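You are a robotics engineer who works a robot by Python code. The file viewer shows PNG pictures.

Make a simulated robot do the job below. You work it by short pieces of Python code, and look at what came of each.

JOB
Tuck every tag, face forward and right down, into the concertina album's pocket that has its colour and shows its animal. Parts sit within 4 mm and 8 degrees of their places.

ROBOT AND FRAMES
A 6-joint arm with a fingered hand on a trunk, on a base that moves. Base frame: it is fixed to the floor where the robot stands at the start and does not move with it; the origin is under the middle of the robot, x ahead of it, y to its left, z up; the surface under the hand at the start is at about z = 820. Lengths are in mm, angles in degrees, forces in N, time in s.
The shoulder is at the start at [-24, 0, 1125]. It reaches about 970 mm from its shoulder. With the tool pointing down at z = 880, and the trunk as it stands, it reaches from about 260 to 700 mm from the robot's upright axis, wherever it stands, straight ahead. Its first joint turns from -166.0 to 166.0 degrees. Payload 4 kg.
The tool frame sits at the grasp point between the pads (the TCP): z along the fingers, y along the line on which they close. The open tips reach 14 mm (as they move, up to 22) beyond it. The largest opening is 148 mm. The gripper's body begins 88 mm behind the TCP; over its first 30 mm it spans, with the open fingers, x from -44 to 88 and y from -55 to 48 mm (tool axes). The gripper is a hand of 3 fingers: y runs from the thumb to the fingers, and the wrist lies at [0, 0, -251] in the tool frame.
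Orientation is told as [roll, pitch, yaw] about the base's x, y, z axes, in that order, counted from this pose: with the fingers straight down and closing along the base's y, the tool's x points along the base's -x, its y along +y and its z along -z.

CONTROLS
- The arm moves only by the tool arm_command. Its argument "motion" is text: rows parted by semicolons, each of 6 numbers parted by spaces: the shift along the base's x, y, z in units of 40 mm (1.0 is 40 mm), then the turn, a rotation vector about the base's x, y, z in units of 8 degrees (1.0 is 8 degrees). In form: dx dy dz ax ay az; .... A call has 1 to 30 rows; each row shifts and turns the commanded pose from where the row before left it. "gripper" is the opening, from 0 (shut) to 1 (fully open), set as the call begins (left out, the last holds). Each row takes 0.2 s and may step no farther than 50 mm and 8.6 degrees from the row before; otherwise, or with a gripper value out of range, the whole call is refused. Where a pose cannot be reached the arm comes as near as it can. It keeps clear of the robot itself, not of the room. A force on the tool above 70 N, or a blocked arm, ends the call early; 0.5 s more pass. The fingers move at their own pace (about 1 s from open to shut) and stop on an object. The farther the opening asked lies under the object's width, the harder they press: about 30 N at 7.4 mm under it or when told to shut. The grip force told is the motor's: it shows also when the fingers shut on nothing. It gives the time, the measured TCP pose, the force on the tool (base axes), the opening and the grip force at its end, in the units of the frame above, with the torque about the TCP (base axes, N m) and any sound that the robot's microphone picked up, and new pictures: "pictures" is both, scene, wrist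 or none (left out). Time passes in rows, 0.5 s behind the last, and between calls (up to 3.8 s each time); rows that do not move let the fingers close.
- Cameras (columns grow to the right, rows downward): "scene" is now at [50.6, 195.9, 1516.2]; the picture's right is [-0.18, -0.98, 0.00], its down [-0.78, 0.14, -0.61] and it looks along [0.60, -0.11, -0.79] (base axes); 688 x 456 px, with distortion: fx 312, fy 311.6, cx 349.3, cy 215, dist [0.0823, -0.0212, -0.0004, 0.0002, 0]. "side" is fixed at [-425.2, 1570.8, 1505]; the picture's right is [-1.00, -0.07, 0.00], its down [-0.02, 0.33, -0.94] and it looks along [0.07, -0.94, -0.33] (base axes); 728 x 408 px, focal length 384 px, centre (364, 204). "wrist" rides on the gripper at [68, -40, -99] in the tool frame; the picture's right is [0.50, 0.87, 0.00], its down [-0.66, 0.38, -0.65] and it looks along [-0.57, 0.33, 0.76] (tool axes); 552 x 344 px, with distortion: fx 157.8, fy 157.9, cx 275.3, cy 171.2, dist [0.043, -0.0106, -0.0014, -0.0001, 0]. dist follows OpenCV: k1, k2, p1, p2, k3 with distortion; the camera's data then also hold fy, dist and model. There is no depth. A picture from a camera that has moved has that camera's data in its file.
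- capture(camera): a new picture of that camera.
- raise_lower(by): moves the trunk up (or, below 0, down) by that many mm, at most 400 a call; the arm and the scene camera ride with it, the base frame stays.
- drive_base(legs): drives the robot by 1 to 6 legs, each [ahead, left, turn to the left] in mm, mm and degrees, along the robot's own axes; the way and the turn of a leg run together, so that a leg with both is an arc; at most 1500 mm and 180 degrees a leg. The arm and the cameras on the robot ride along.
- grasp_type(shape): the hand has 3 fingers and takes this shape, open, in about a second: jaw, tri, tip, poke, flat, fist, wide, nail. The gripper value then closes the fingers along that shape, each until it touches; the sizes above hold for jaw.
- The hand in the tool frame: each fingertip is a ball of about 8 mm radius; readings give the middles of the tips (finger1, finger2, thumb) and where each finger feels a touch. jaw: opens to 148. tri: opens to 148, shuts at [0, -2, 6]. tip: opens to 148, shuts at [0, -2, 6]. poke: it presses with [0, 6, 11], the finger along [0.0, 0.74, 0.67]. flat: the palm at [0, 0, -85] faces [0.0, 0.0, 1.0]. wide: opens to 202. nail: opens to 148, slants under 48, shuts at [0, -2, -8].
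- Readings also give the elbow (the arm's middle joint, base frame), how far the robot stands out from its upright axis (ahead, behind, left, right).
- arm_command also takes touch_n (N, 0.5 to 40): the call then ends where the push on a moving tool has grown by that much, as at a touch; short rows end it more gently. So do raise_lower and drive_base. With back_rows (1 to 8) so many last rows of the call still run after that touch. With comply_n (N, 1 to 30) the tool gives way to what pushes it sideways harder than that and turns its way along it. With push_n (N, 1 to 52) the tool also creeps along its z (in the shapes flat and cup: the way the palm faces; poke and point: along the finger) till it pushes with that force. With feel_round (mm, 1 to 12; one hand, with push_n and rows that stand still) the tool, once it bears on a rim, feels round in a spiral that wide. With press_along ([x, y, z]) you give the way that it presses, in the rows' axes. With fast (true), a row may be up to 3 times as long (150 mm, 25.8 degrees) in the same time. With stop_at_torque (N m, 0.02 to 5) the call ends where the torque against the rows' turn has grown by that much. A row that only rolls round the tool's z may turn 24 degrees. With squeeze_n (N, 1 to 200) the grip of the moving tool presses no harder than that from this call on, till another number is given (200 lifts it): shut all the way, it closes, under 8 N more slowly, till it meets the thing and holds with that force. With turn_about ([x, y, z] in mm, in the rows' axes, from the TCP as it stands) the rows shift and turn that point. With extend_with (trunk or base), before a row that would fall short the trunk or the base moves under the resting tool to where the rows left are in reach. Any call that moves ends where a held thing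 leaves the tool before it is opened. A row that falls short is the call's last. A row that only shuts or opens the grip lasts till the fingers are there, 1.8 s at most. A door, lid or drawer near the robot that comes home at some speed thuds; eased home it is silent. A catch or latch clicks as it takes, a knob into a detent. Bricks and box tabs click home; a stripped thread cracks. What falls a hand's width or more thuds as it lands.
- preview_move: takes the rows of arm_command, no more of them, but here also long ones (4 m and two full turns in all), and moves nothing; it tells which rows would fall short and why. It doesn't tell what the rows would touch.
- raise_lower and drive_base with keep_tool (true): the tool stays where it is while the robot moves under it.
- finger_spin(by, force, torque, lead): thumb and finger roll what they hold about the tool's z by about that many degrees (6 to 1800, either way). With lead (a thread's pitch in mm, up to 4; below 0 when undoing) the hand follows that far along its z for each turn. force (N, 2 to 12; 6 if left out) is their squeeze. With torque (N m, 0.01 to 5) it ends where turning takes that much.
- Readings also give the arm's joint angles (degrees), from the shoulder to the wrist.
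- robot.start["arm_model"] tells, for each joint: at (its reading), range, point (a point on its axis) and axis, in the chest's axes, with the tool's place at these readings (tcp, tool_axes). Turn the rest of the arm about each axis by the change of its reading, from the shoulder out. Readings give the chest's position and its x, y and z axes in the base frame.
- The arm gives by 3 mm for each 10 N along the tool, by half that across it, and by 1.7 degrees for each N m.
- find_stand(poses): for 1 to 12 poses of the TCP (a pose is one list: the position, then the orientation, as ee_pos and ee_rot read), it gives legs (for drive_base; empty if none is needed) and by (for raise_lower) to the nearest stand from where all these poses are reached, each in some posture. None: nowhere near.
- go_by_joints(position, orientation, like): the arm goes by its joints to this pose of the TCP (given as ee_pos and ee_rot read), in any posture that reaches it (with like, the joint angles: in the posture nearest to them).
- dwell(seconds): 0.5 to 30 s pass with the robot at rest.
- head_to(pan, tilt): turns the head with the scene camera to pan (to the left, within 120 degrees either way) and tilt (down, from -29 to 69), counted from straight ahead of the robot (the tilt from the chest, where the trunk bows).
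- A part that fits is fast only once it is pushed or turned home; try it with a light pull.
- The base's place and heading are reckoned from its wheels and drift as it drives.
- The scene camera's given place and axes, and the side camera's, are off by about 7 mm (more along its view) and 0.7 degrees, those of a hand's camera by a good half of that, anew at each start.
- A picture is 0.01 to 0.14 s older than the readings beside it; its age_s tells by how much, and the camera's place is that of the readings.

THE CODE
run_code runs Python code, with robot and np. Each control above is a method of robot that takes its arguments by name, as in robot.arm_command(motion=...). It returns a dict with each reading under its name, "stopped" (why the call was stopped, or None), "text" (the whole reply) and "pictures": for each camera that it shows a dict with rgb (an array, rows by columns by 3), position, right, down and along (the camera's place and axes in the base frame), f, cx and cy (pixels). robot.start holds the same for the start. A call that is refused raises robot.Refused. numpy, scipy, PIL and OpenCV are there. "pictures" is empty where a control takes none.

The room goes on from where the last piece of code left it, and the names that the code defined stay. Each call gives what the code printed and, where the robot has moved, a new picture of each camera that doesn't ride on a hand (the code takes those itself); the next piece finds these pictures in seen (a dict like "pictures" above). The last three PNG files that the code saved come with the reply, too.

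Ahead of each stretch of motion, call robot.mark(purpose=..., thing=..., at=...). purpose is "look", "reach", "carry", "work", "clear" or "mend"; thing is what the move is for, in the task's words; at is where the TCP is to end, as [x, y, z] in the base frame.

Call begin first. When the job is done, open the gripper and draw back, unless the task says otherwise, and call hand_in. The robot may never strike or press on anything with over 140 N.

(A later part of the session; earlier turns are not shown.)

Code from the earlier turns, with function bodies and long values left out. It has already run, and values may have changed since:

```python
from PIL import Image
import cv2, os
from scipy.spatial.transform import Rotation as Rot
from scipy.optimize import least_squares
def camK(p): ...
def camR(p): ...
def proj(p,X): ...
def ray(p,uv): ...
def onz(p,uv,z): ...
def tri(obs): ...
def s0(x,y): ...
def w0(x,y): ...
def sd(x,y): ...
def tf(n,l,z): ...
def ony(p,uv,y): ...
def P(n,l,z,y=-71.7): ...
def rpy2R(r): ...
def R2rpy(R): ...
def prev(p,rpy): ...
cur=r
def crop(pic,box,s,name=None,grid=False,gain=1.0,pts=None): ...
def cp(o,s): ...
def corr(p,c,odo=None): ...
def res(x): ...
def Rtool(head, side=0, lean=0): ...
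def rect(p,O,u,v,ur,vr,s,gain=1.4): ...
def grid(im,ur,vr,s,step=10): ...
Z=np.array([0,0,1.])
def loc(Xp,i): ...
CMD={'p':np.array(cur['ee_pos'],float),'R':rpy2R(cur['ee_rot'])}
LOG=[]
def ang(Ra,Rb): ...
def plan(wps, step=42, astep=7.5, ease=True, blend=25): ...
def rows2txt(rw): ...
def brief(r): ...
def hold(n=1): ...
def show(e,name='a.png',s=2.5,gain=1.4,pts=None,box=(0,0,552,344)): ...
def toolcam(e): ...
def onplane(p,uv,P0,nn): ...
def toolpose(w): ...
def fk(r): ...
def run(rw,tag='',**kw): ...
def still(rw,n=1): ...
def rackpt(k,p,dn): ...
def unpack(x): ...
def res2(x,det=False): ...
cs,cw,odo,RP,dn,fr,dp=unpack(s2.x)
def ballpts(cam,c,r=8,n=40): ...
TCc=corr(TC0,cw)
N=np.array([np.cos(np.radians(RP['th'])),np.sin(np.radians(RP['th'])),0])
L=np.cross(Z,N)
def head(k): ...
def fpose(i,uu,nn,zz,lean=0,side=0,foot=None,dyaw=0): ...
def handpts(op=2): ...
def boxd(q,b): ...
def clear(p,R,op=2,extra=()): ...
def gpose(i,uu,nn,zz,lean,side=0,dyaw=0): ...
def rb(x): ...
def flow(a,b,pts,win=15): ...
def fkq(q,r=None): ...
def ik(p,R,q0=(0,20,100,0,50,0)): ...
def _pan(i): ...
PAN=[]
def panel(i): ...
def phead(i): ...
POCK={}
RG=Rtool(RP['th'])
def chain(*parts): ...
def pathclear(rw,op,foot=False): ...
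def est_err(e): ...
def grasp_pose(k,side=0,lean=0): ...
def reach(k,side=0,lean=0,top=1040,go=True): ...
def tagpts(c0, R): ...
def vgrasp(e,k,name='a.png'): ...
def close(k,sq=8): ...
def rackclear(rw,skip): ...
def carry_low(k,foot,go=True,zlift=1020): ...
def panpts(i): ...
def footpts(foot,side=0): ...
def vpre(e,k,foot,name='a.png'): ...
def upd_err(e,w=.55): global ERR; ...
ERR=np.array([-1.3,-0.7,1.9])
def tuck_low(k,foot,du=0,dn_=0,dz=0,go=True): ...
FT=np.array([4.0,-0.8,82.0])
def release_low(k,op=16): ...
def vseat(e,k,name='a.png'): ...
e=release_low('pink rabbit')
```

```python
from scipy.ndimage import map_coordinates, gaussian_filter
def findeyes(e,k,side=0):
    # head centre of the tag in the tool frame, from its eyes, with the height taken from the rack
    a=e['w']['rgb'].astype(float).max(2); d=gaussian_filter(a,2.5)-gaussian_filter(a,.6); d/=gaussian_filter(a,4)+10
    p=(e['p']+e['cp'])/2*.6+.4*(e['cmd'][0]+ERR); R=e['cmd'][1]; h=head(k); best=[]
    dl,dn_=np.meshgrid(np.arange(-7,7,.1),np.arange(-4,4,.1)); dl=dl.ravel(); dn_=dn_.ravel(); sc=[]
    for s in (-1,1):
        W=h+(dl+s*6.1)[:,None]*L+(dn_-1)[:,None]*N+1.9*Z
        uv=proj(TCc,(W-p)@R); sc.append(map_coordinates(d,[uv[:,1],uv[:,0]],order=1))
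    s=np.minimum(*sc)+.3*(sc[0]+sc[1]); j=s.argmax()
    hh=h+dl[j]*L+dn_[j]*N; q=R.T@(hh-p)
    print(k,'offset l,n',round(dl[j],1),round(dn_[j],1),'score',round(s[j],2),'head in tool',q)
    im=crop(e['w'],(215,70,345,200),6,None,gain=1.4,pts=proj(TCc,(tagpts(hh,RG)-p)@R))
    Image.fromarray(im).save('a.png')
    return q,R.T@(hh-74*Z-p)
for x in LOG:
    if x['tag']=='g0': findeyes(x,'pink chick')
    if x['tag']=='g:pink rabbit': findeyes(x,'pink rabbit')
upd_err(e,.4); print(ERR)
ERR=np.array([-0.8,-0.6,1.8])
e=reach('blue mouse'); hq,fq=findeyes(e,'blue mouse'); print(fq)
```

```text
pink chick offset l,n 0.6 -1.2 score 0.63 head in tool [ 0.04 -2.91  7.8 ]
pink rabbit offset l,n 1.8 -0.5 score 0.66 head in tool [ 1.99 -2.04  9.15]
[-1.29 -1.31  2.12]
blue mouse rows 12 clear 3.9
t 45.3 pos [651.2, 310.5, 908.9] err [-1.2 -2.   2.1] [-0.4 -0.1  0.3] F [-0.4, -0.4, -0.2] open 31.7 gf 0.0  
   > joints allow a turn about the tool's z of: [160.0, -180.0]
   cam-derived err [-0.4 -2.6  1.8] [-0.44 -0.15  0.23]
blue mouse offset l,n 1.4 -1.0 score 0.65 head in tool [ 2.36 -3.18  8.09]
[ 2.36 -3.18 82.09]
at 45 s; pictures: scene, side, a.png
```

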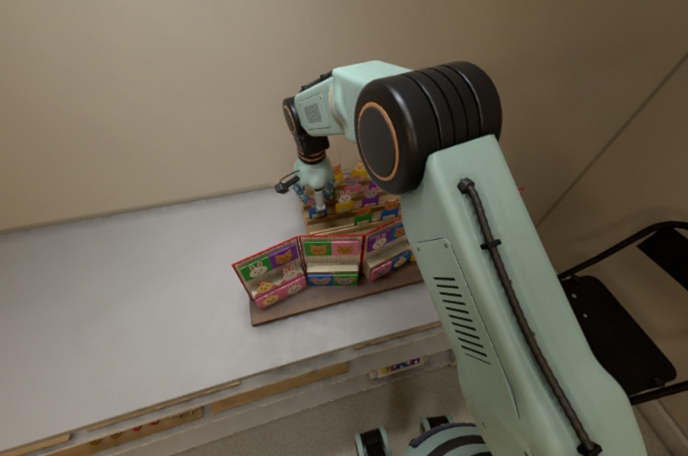

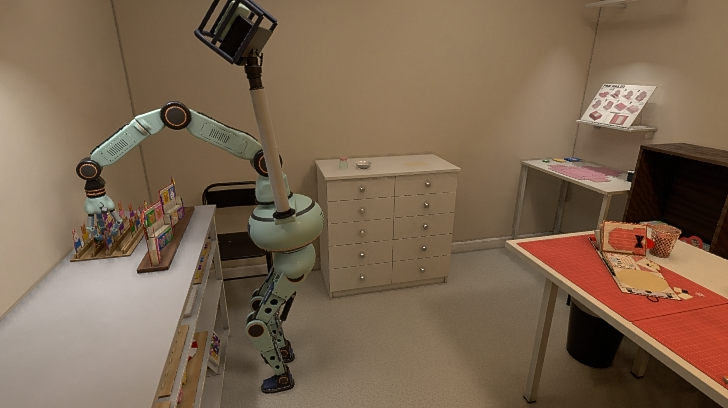

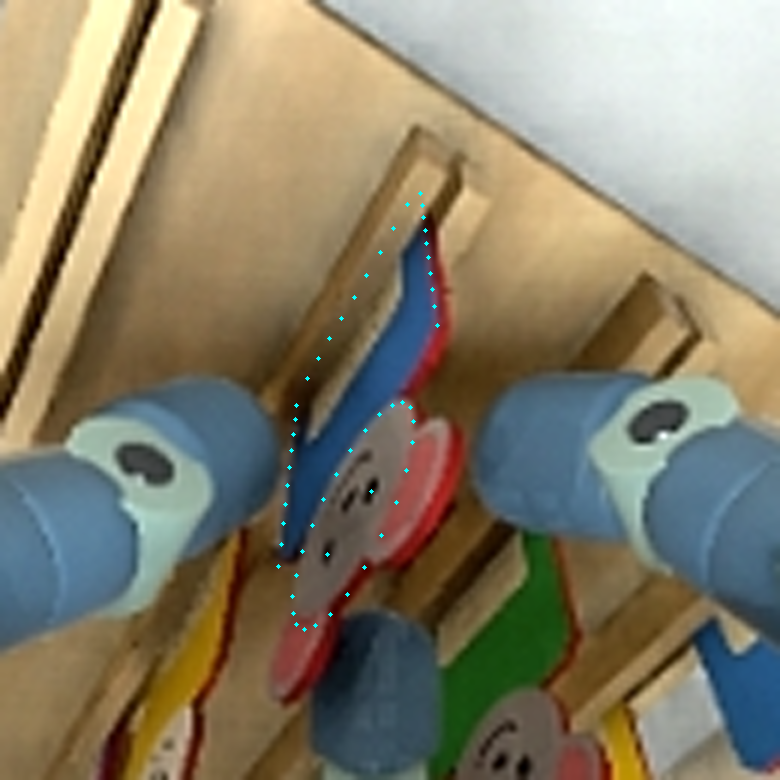

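```python
upd_err(e,.4)
def head(k): return rackpt(k,RP,dn*0)+0.1*N+1.3*L
e=close('blue mouse')
assert 0.5<cur['opening']<4 and 'touch' in cur
FT=np.array([fq[0],-1,fq[2]])
e=carry_low('blue mouse',FT); vpre(e,'blue mouse',FT); show(e,'b.png')
```

```text
t 46.8 pos [651.3, 310.5, 908.8] err [-1.1 -2.   2. ] [-0.4 -0.1  0.3] F [-0.2, -0.1, -0.6] open 2.2 gf 7.6  
   > mean force: [0.04, 0.16, 0.15]
   > touch: [[4.2, 1.3, 6.7], [-4.3, 1.0, 5.3], [-0.3, -4.3, 6.0]]
   > joints allow a turn about the tool's z of: [160.0, -180.0]
   cam-derived err [-0.3 -2.5  1.7] [-0.41 -0.16  0.23]
[[6.8, 4.2, 6.3], [-6.9, 3.9, 5.7], [0.0, -10.2, 6.2]]
blue mouse rows 15 clear 10.6 rack 21.4
t 50.3 pos [436.4, 278.2, 987.8] err [ 0.5 -1.6  0.2] [-0.3 -0.   0.1] F [0.0, -0.1, -1.5] open 2.2 gf 8.1  
   > touch: [-, -, [0.5, -4.7, 5.7]]
   > joints allow a turn about the tool's z of: [110.0, -230.0]
   cam-derived err [ 0.1 -2.3  2. ] [-0.22 -0.01 -0.  ]
at 50 s; pictures: scene, side, a.png, b.png
```

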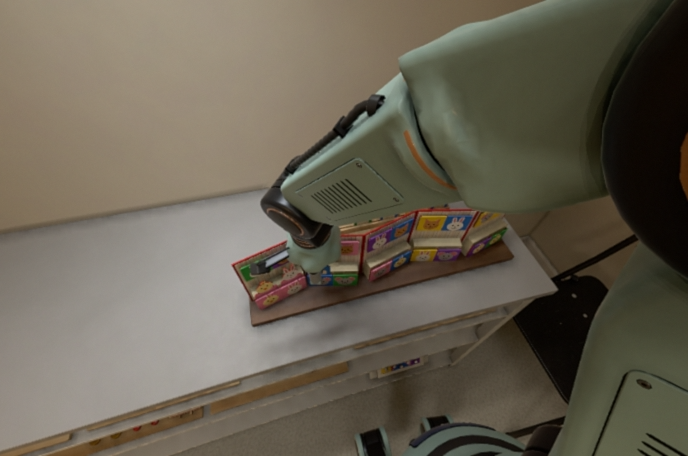

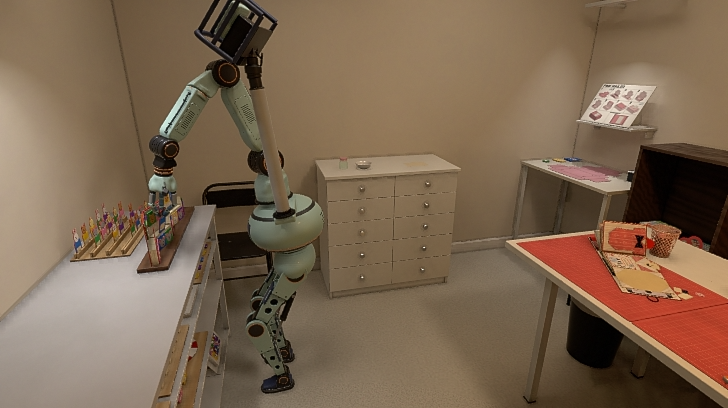

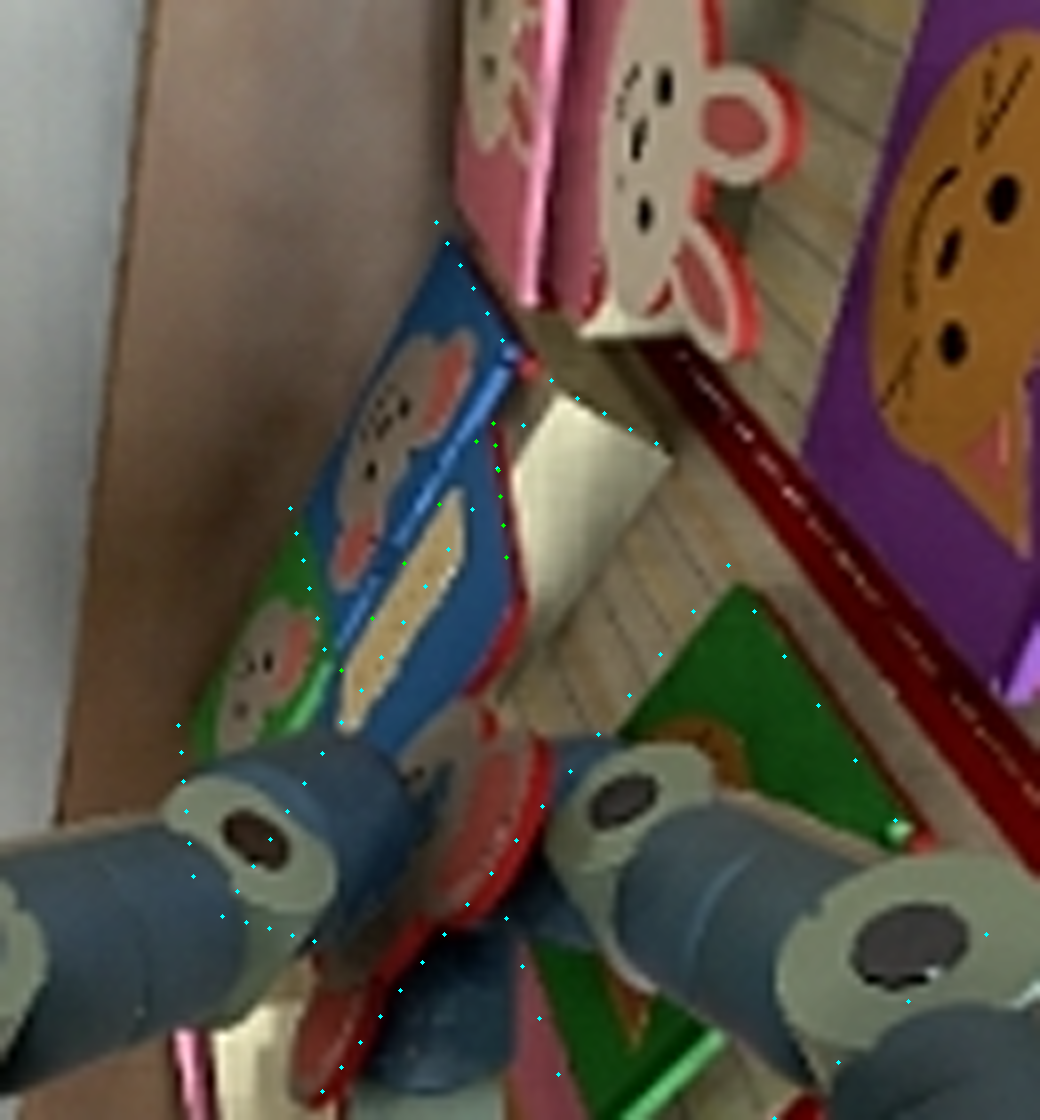

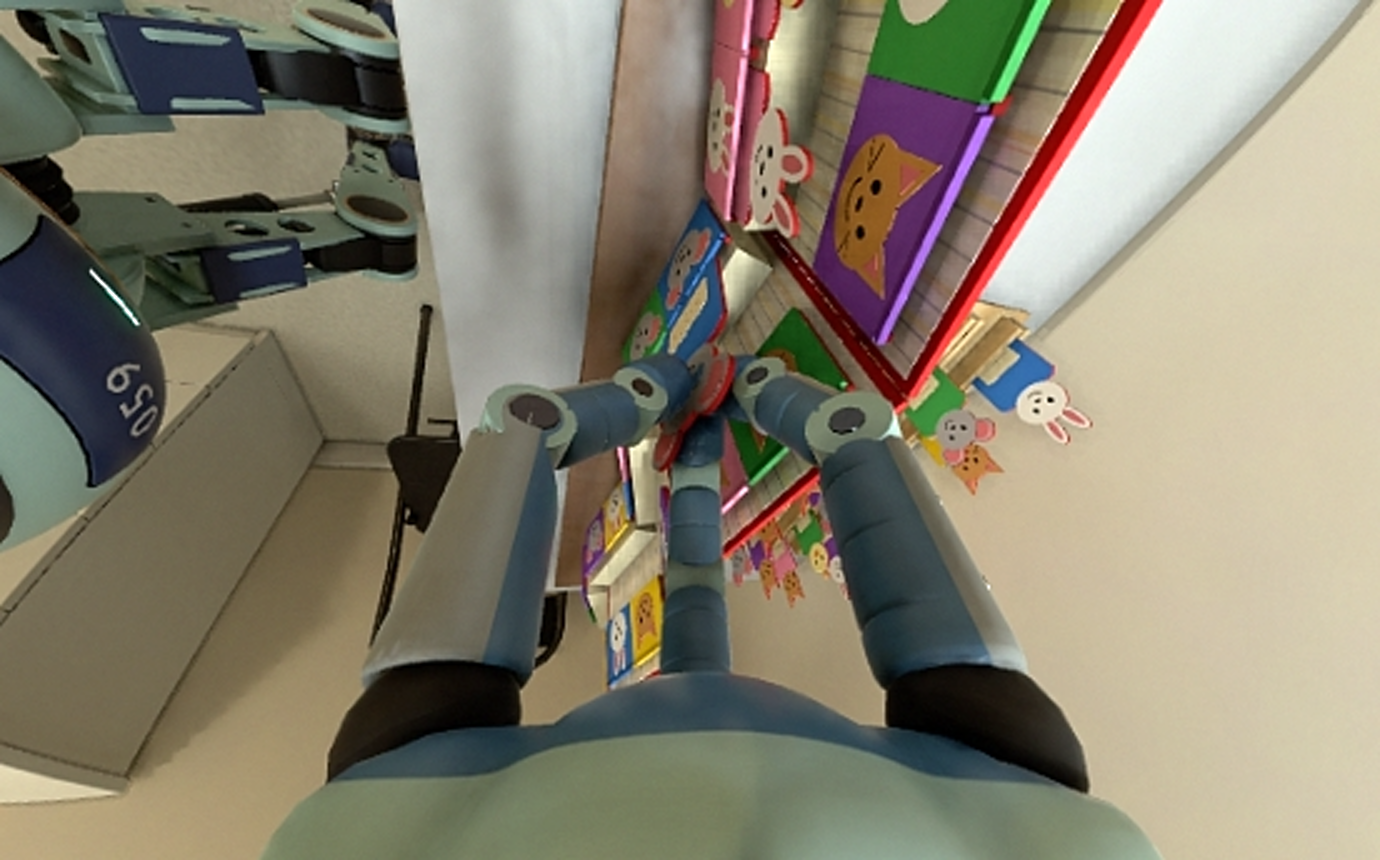

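```python
KP={'tfl':(-55.6,-24.5,900.7),'tbl':(-55.8,-4.5,901),'tfr':(55.6,-24.5,900.7),'ubl':(-55.8,-8.3,939.8),'ubm':(0,-8.3,939.8),'lbl':(-55,-30,841.5),'lbm':(0,-30,841.5),'lbr':(55,-30,841.5),'llm':(0,-30.3,892),'lll':(-55.3,-30.3,892),'llr':(55.3,-30.3,892),'ull':(-56,-8.5,989.5),'ulm':(0,-8.5,989.5),'ptl':(-65,-1.5,1004.8)}
fp_=cp((225,50),8)
def fixpan(e,i,clicks,f=fp_,sig=(3,3,1.2)):
    c=corr(e['w'],cw); O,u,n=panel(i); B=np.array([u,n,Z])
    Pn=np.array([O+np.array(KP[k])@B for k in clicks]); uv=np.array([f(*q) for q in clicks.values()])
    s=least_squares(lambda t: np.r_[((proj(c,Pn+t@B)-uv)/.4).ravel(),t/np.array(sig)],np.zeros(3),loss='soft_l1')
    print('panel shift u,n,z',s.x,'res',dict(zip(clicks,(proj(c,Pn+s.x@B)-uv).round(1).tolist())))
    return s.x
t=fixpan(e,1,dict(tfl=(564,397),tbl=(672,455),ubl=(742,583),lbl=(448,232),llm=(333,655),ull=(898,830),lbm=(298,518)))
print(e['cp']-e['cmd'][0],e['p']-e['cmd'][0],ERR)
```

```text
panel shift u,n,z [0.55 2.43 0.69] res {'tfl': [-0.3, -0.1], 'tbl': [-0.5, 0.1], 'ubl': [-0.2, -0.3], 'lbl': [-0.3, 0.6], 'llm': [0.3, 0.5], 'ull': [1.7, -0.1], 'lbm': [0.3, -0.2]}
[ 0.14 -2.35  1.99] [ 0.54 -1.58  0.16] [-0.8  -1.28  1.86]
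at 50 s; pictures: none, as the robot has not moved
```

```python
def setoff(e,i,t,w=.6):
    # fold the measured shift into the page model and the arm's offset
    global ERR
    O,u,n=panel(i); sh=t[0]*u+t[1]*n
    rel=(e['cp']-e['cmd'][0])-sh-t[2]*Z      # tool minus command, relative to the old page model
    upd_err(e,.4); ez=.5*ERR[2]+.5*rel[2]
    d=(ERR-rel)*[1,1,0]
    PAN[i][0]=O+w*d; ERR=np.r_[(rel+w*d)[:2],ez]
    print('page moved',(w*d@u).round(1),(w*d@n).round(1),'ERR',ERR)
setoff(e,1,t)
FT=np.array([2.8,-1,82.1])
e=tuck_low('blue mouse',FT); vpre(e,'blue mouse',FT)
```

```text
page moved -0.2 1.2 ERR [-1.14 -1.73  1.42]
grip path [[-27.8, -48.8, 975.1], [-27.8, -44.9, 970.5], [-27.8, -41.7, 967.1], [-27.8, -36.0, 962.4], [-27.8, -35.0, 958.0]] clear 6.0 1.8
t 52.0 pos [450.7, 280.6, 963.3] err [-1.3 -0.6  0.2] [-0.5  0.2 -0.1] F [-1.1, 1.2, 0.9] open 2.3 gf 7.6  
   > touch: [-, -, [-0.1, -4.2, 6.6]]
   > joints allow a turn about the tool's z of: [90.0, -250.0]
   cam-derived err [-1.  -1.7  2. ] [-0.47  0.13 -0.12]
grip now [-28.85 -35.08 956.8 ] [-27.79 -34.82 958.52]
at 52 s; pictures: scene, side, a.png
```

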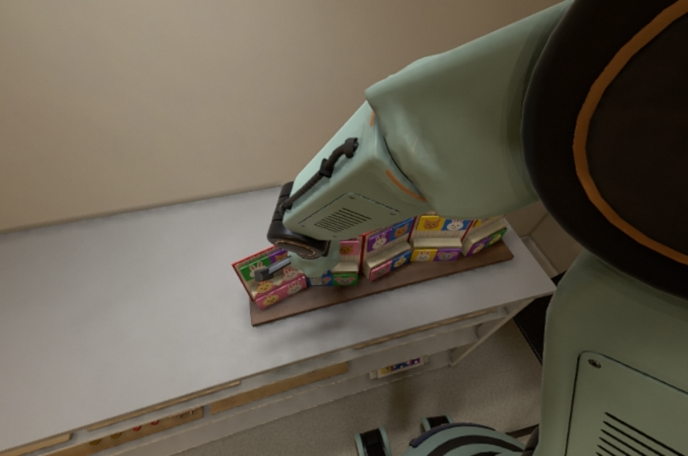

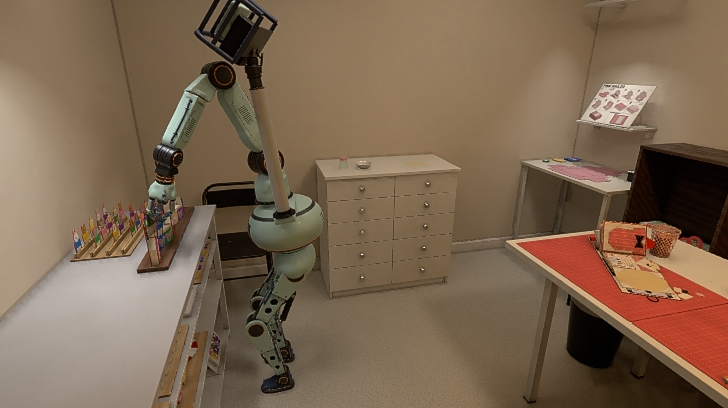

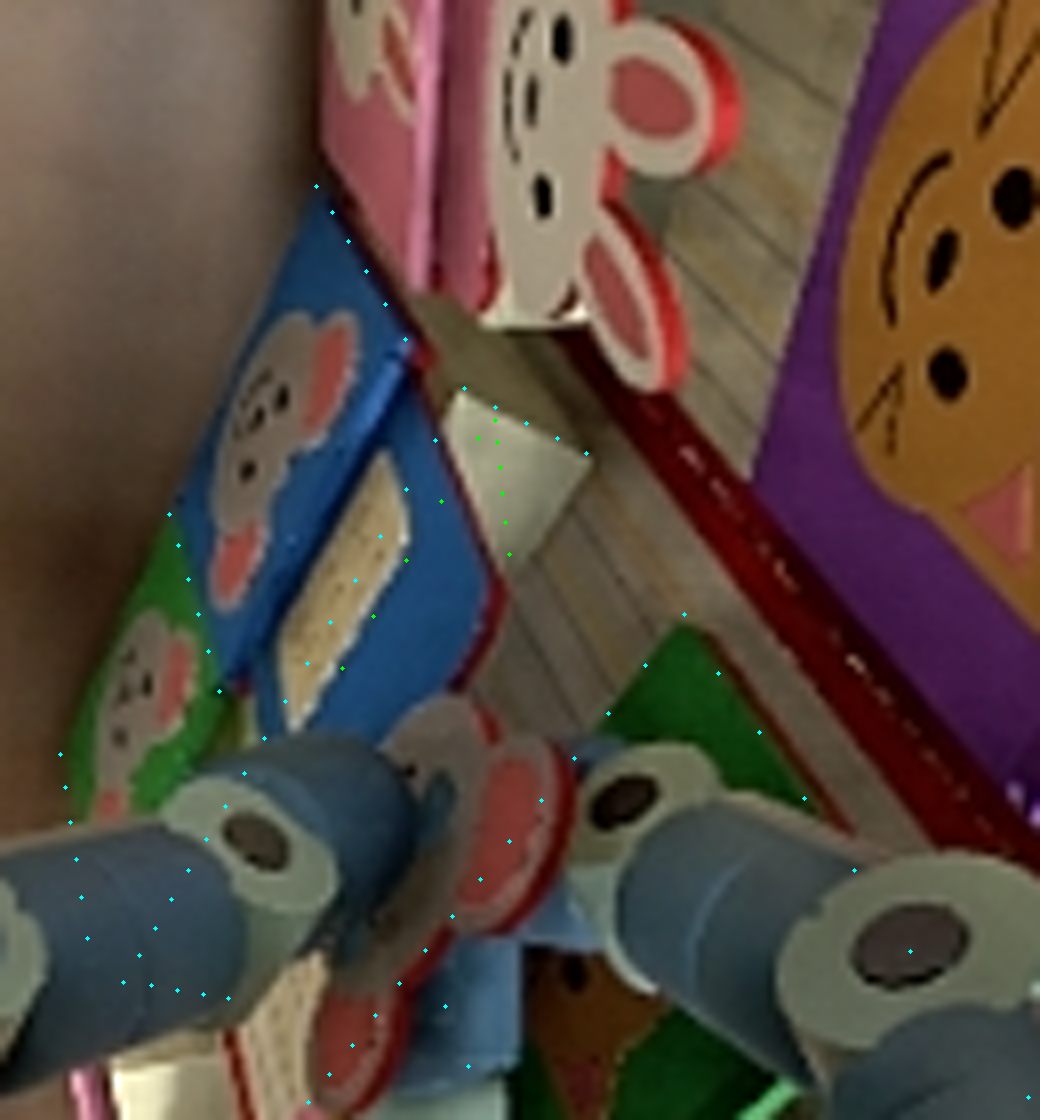

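```python
upd_err(e,.3)
e=release_low('blue mouse'); vseat(e,'blue mouse')
```

```text
t 53.2 pos [450.3, 277.2, 1009.2] err [-0.7 -4.   2.1] [-0.4  0.1 -0. ] F [0.0, -0.7, -0.7] open 15.5 gf 0.1  
   > joints allow a turn about the tool's z of: [100.0, -240.0]
   cam-derived err [ 0.5 -2.7  4. ] [-0.38  0.04  0.01]
at 53 s; pictures: scene, side, a.png
```

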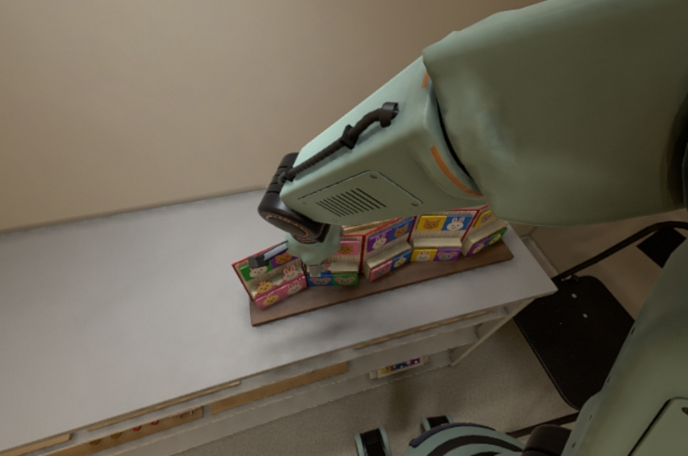

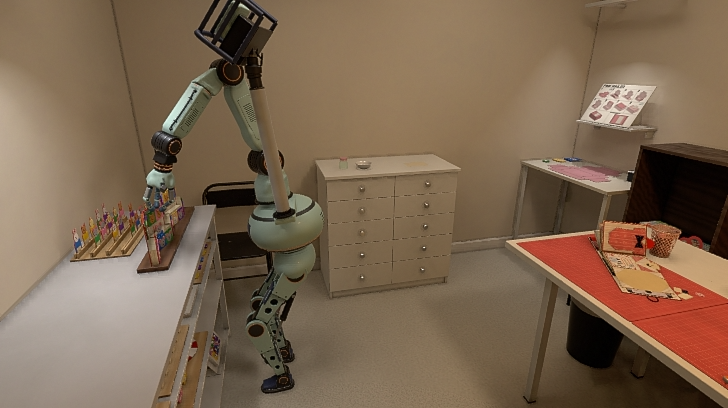

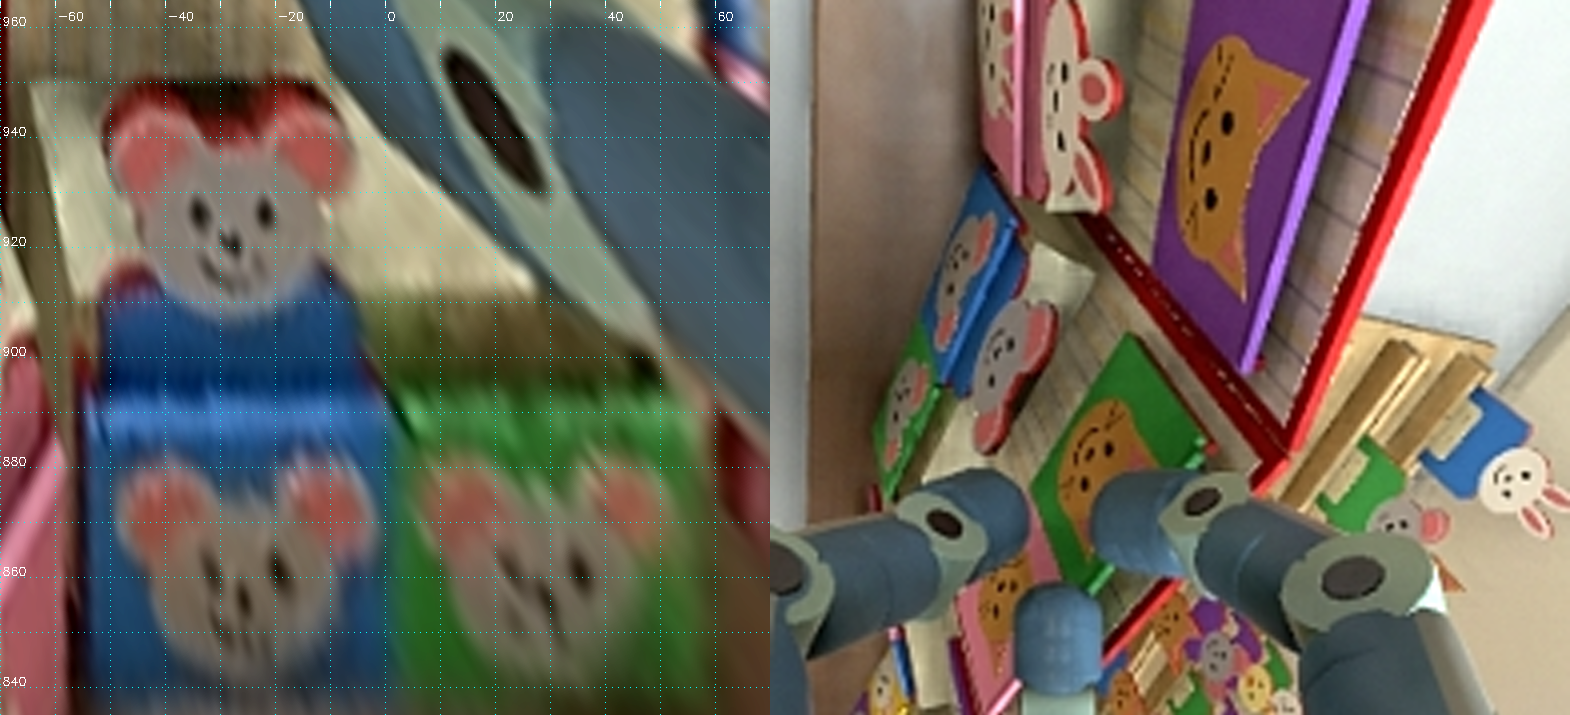

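```python
def fetch_low(k):
    global FT
    e=reach(k); upd_err(e,.4); hq,fq=findeyes(e,k); os.replace('a.png','c.png')
    assert not cur['stopped'] and abs(hq[0])<5 and abs(hq[1]+2.5)<3 and abs(hq[2]-8)<3.5,hq
    e=close(k)
    assert 0.5<cur['opening']<4 and 'touch' in cur
    FT=np.array([fq[0]+.4,-1,fq[2]])
    e=carry_low(k,FT); vpre(e,k,FT); return e
def finish_low(k,e,t,dx=0,dy=0):
    global FT
    setoff(e,POCK[k][0],t); FT=FT+[dx,dy,0]
    e=tuck_low(k,FT); vpre(e,k,FT,'b.png')
    if cur['stopped'] or np.linalg.norm(cur['ft_force'])>2.6: print('not released'); return e
    upd_err(e,.3); e=release_low(k); vseat(e,k); return e
e=fetch_low('green mouse')
```

```text
green mouse rows 13 clear 3.7
t 56.2 pos [711.9, 294.5, 907.5] err [-0.5 -2.1  0.3] [-0.3 -0.2  0. ] F [0.2, -0.5, 0.0] open 31.1 gf 0.0  
   > joints allow a turn about the tool's z of: [160.0, -180.0]
   cam-derived err [-0.4 -0.5  2. ] [-0.12 -0.04 -0.1 ]
green mouse offset l,n 1.2 0.3 score 0.59 head in tool [ 1.18 -2.77  7.85]
t 57.7 pos [712.0, 294.5, 907.8] err [-0.4 -2.1  0.6] [-0.2 -0.1  0. ] F [-0.8, -0.3, -0.2] open 2.1 gf 8.4  
   > mean force: [-0.04, 0.31, 0.21]
   > touch: [[2.8, 2.4, 5.6], [-5.5, 1.1, 5.6], [0.4, -4.0, 6.7]]
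   > joints allow a turn about the tool's z of: [160.0, -180.0]
   cam-derived err [-0.4 -0.5  2.2] [-0.1  -0.07 -0.1 ]
[[6.2, 4.1, 5.8], [-6.0, 3.9, 6.2], [0.0, -9.7, 6.4]]
green mouse rows 16 clear 10.8 rack 23.5
t 61.4 pos [442.7, 224.2, 988.2] err [ 1.2 -1.4  0.2] [-0.4 -0.  -0. ] F [-0.2, 0.1, -0.3] open 2.7 gf 8.0  
   > touch: [[3.5, -0.2, 6.3], [-4.1, -1.4, 5.4], [0.2, -5.3, 6.1]]
   > joints allow a turn about the tool's z of: [120.0, -220.0]
   cam-derived err [ 0.4 -1.9  1.6] [-0.37 -0.02 -0.08]
at 61 s; pictures: scene, side, c.png, a.png
```

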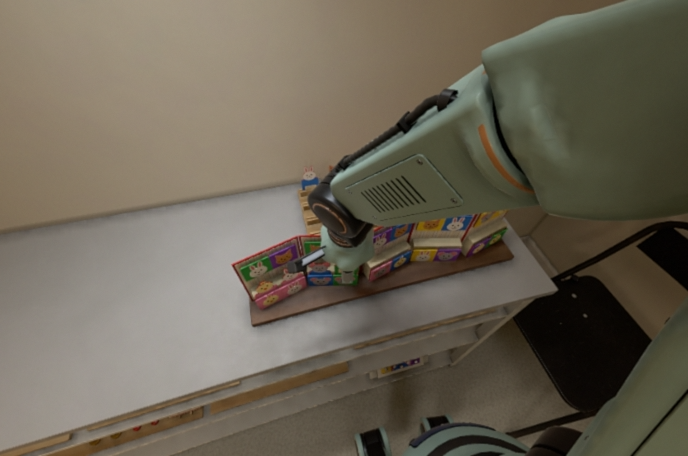

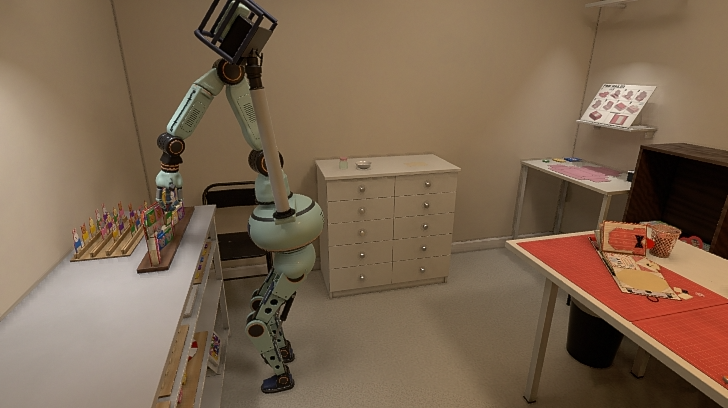

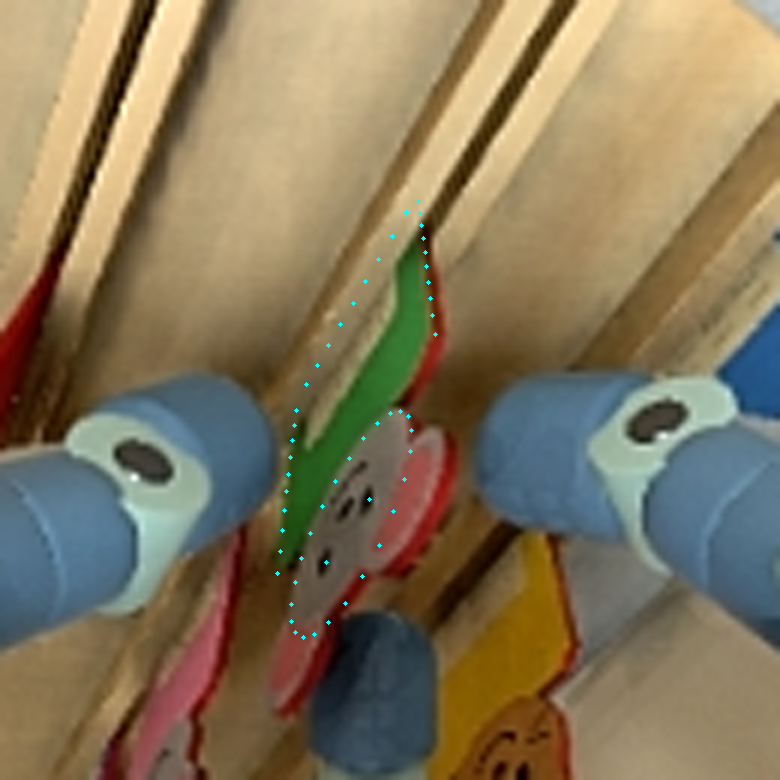

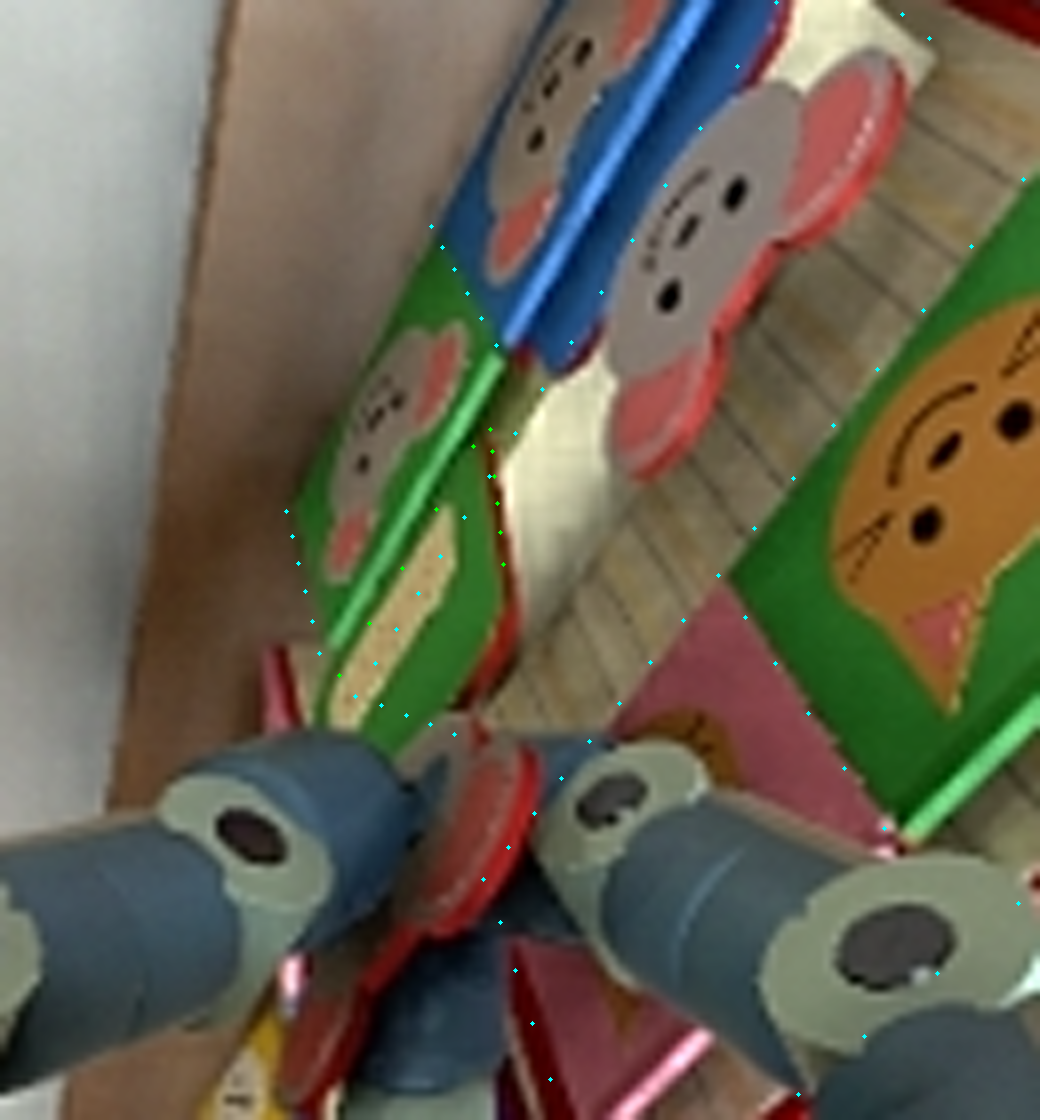

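```python
t=fixpan(e,1,dict(ubm=(727,581),lbm=(440,233),llm=(504,350),lbr=(293,513),llr=(330,648),tbl=(937,55),ulm=(897,838)))
e=finish_low('green mouse',e,t,dx=-.3,dy=-.7)
```

```text
panel shift u,n,z [0.26 1.83 0.18] res {'ubm': [0.0, 0.2], 'lbm': [-0.0, 0.0], 'llm': [0.1, 0.4], 'lbr': [0.3, -0.0], 'llr': [-0.2, 1.2], 'tbl': [0.3, -0.7], 'ulm': [-0.6, -0.6]}
page moved -0.1 0.8 ERR [-0.7  -1.62  1.26]
grip path [[27.8, -48.1, 975.0], [27.8, -44.2, 970.4], [27.8, -41.0, 967.1], [27.8, -36.0, 962.2], [27.8, -35.0, 957.8]] clear 6.0 2.6
t 63.2 pos [455.9, 227.1, 962.5] err [-0.7 -0.3 -0.5] [-0.2  0.2 -0.1] F [-0.1, -0.7, 0.1] open 1.7 gf 7.2  
   > touch: [-, -, [0.3, -3.7, 6.2]]
   > joints allow a turn about the tool's z of: [100.0, -240.0]
   cam-derived err [-2.  -0.9  1.1] [-0.21  0.17 -0.13]
grip now [ 26.47 -34.95 956.02] [ 27.05 -36.24 957.58]
t 64.4 pos [455.0, 226.0, 1008.0] err [-0.6 -1.3  1. ] [-0.3  0.1 -0.1] F [0.6, -0.8, 0.1] open 15.9 gf 0.0  
   > joints allow a turn about the tool's z of: [110.0, -230.0]
   cam-derived err [ 0.3 -1.7  0.8] [-0.23  0.09 -0.2 ]
at 64 s; pictures: scene, side, b.png, a.png
```

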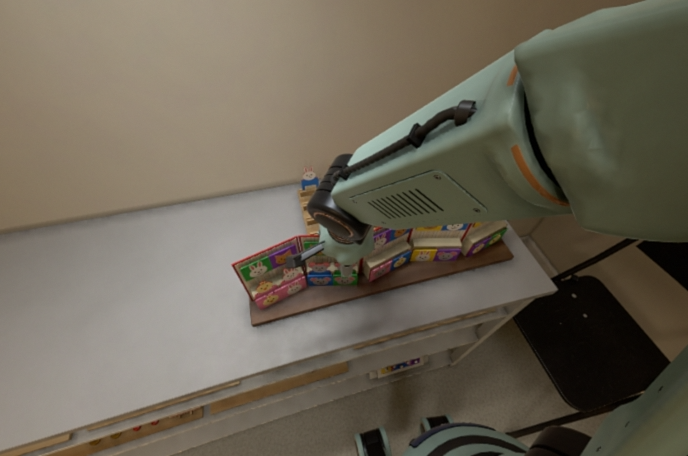

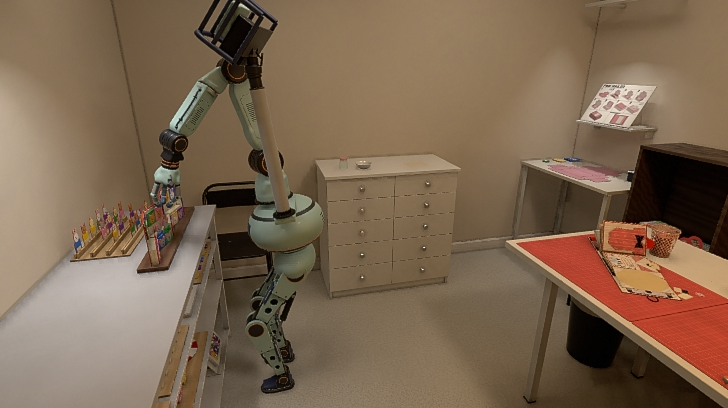

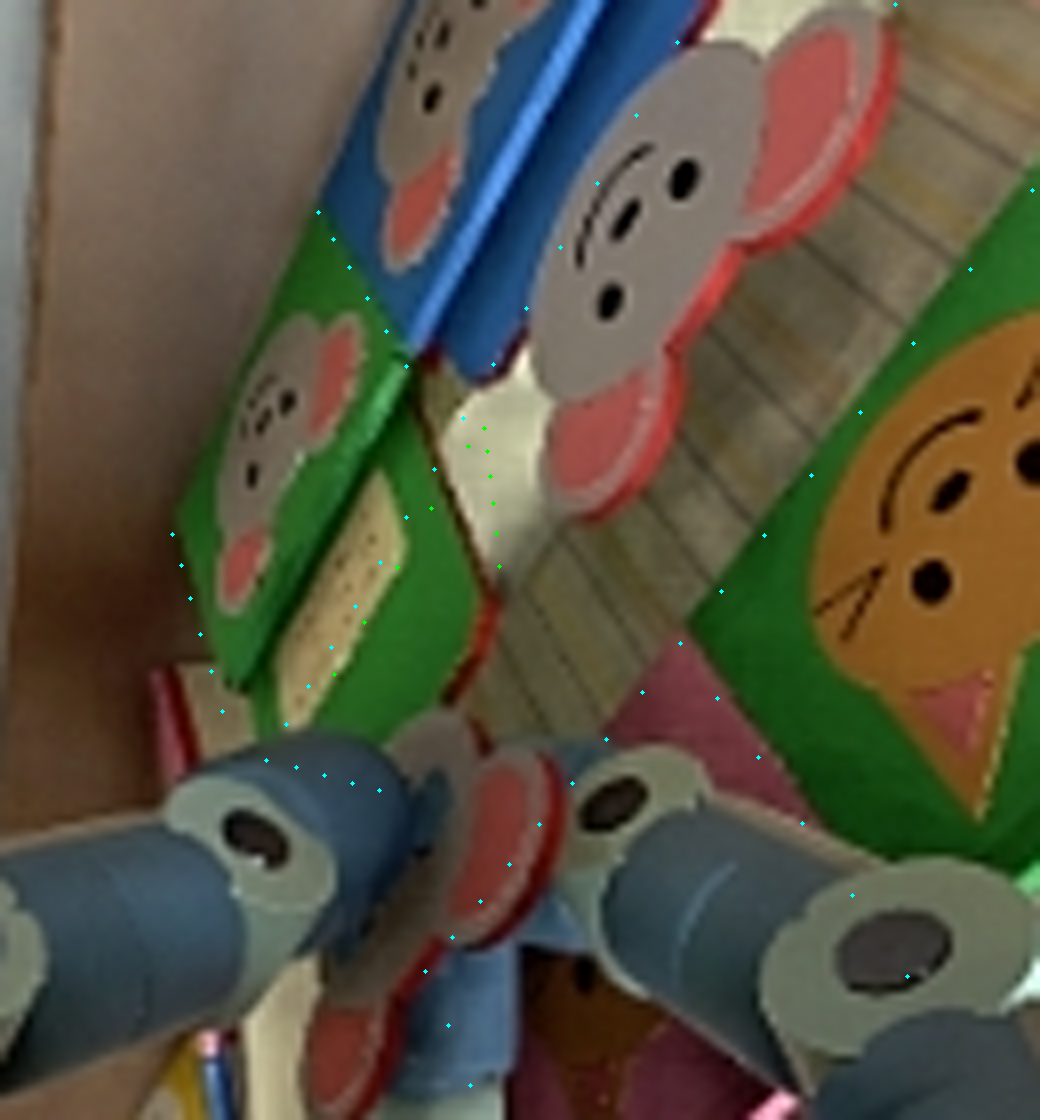

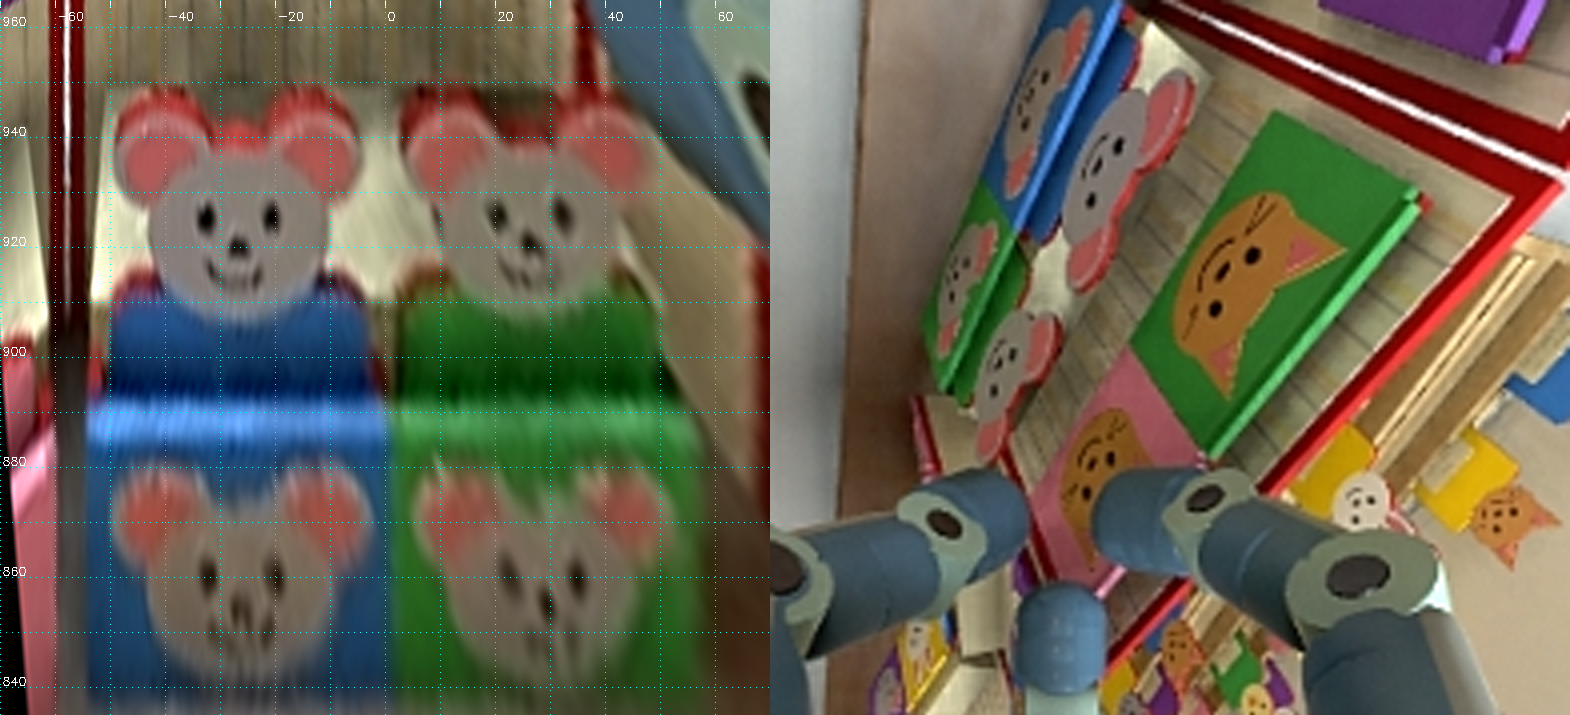

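```python
upd_err(e,.3)
PAN[2][0]=PAN[2][0]+1.0*panel(2)[2]
e=fetch_low('pink mouse')
```

```text
pink mouse rows 14 clear 4.5
t 67.6 pos [733.0, 223.6, 908.5] err [-1.7 -4.2  0.9] [-0.1 -0.   0. ] F [0.2, -0.4, 0.5] open 31.8 gf 0.0  
   > joints allow a turn about the tool's z of: [170.0, -170.0]
   cam-derived err [-1.9 -2.8  0.9] [-0.08  0.11  0.07]
pink mouse offset l,n 1.2 0.5 score 0.66 head in tool [ 2.45 -0.71  7.97]
t 69.2 pos [733.0, 223.7, 908.9] err [-1.7 -4.1  1.3] [-0.1 -0.   0. ] F [0.4, 0.1, 0.6] open 3.7 gf 7.7  
   > mean force: [0.02, -0.27, 0.06]
   > touch: [[2.7, 0.7, 4.7], [-3.3, 0.6, 5.2], [0.2, -3.5, 4.9]]
   > joints allow a turn about the tool's z of: [170.0, -170.0]
   cam-derived err [-1.9 -2.8  1.5] [-0.07  0.1   0.07]
[[6.2, 4.2, 5.2], [-6.3, 4.0, 4.9], [0.6, -10.5, 4.8]]
pink mouse rows 16 clear 10.3 rack 23.4
t 72.8 pos [473.7, 132.0, 988.6] err [ 0.2 -4.3  0.2] [-0.3  0.1  0.1] F [-0.6, 1.2, 0.4] open 3.6 gf 7.9  
   > touch: [-, -, [0.2, -3.7, 5.0]]
   > joints allow a turn about the tool's z of: [190.0, -150.0]
   cam-derived err [ 0.1 -5.2  0.4] [-0.1   0.17 -0.05]
at 73 s; pictures: scene, side, c.png, a.png
```

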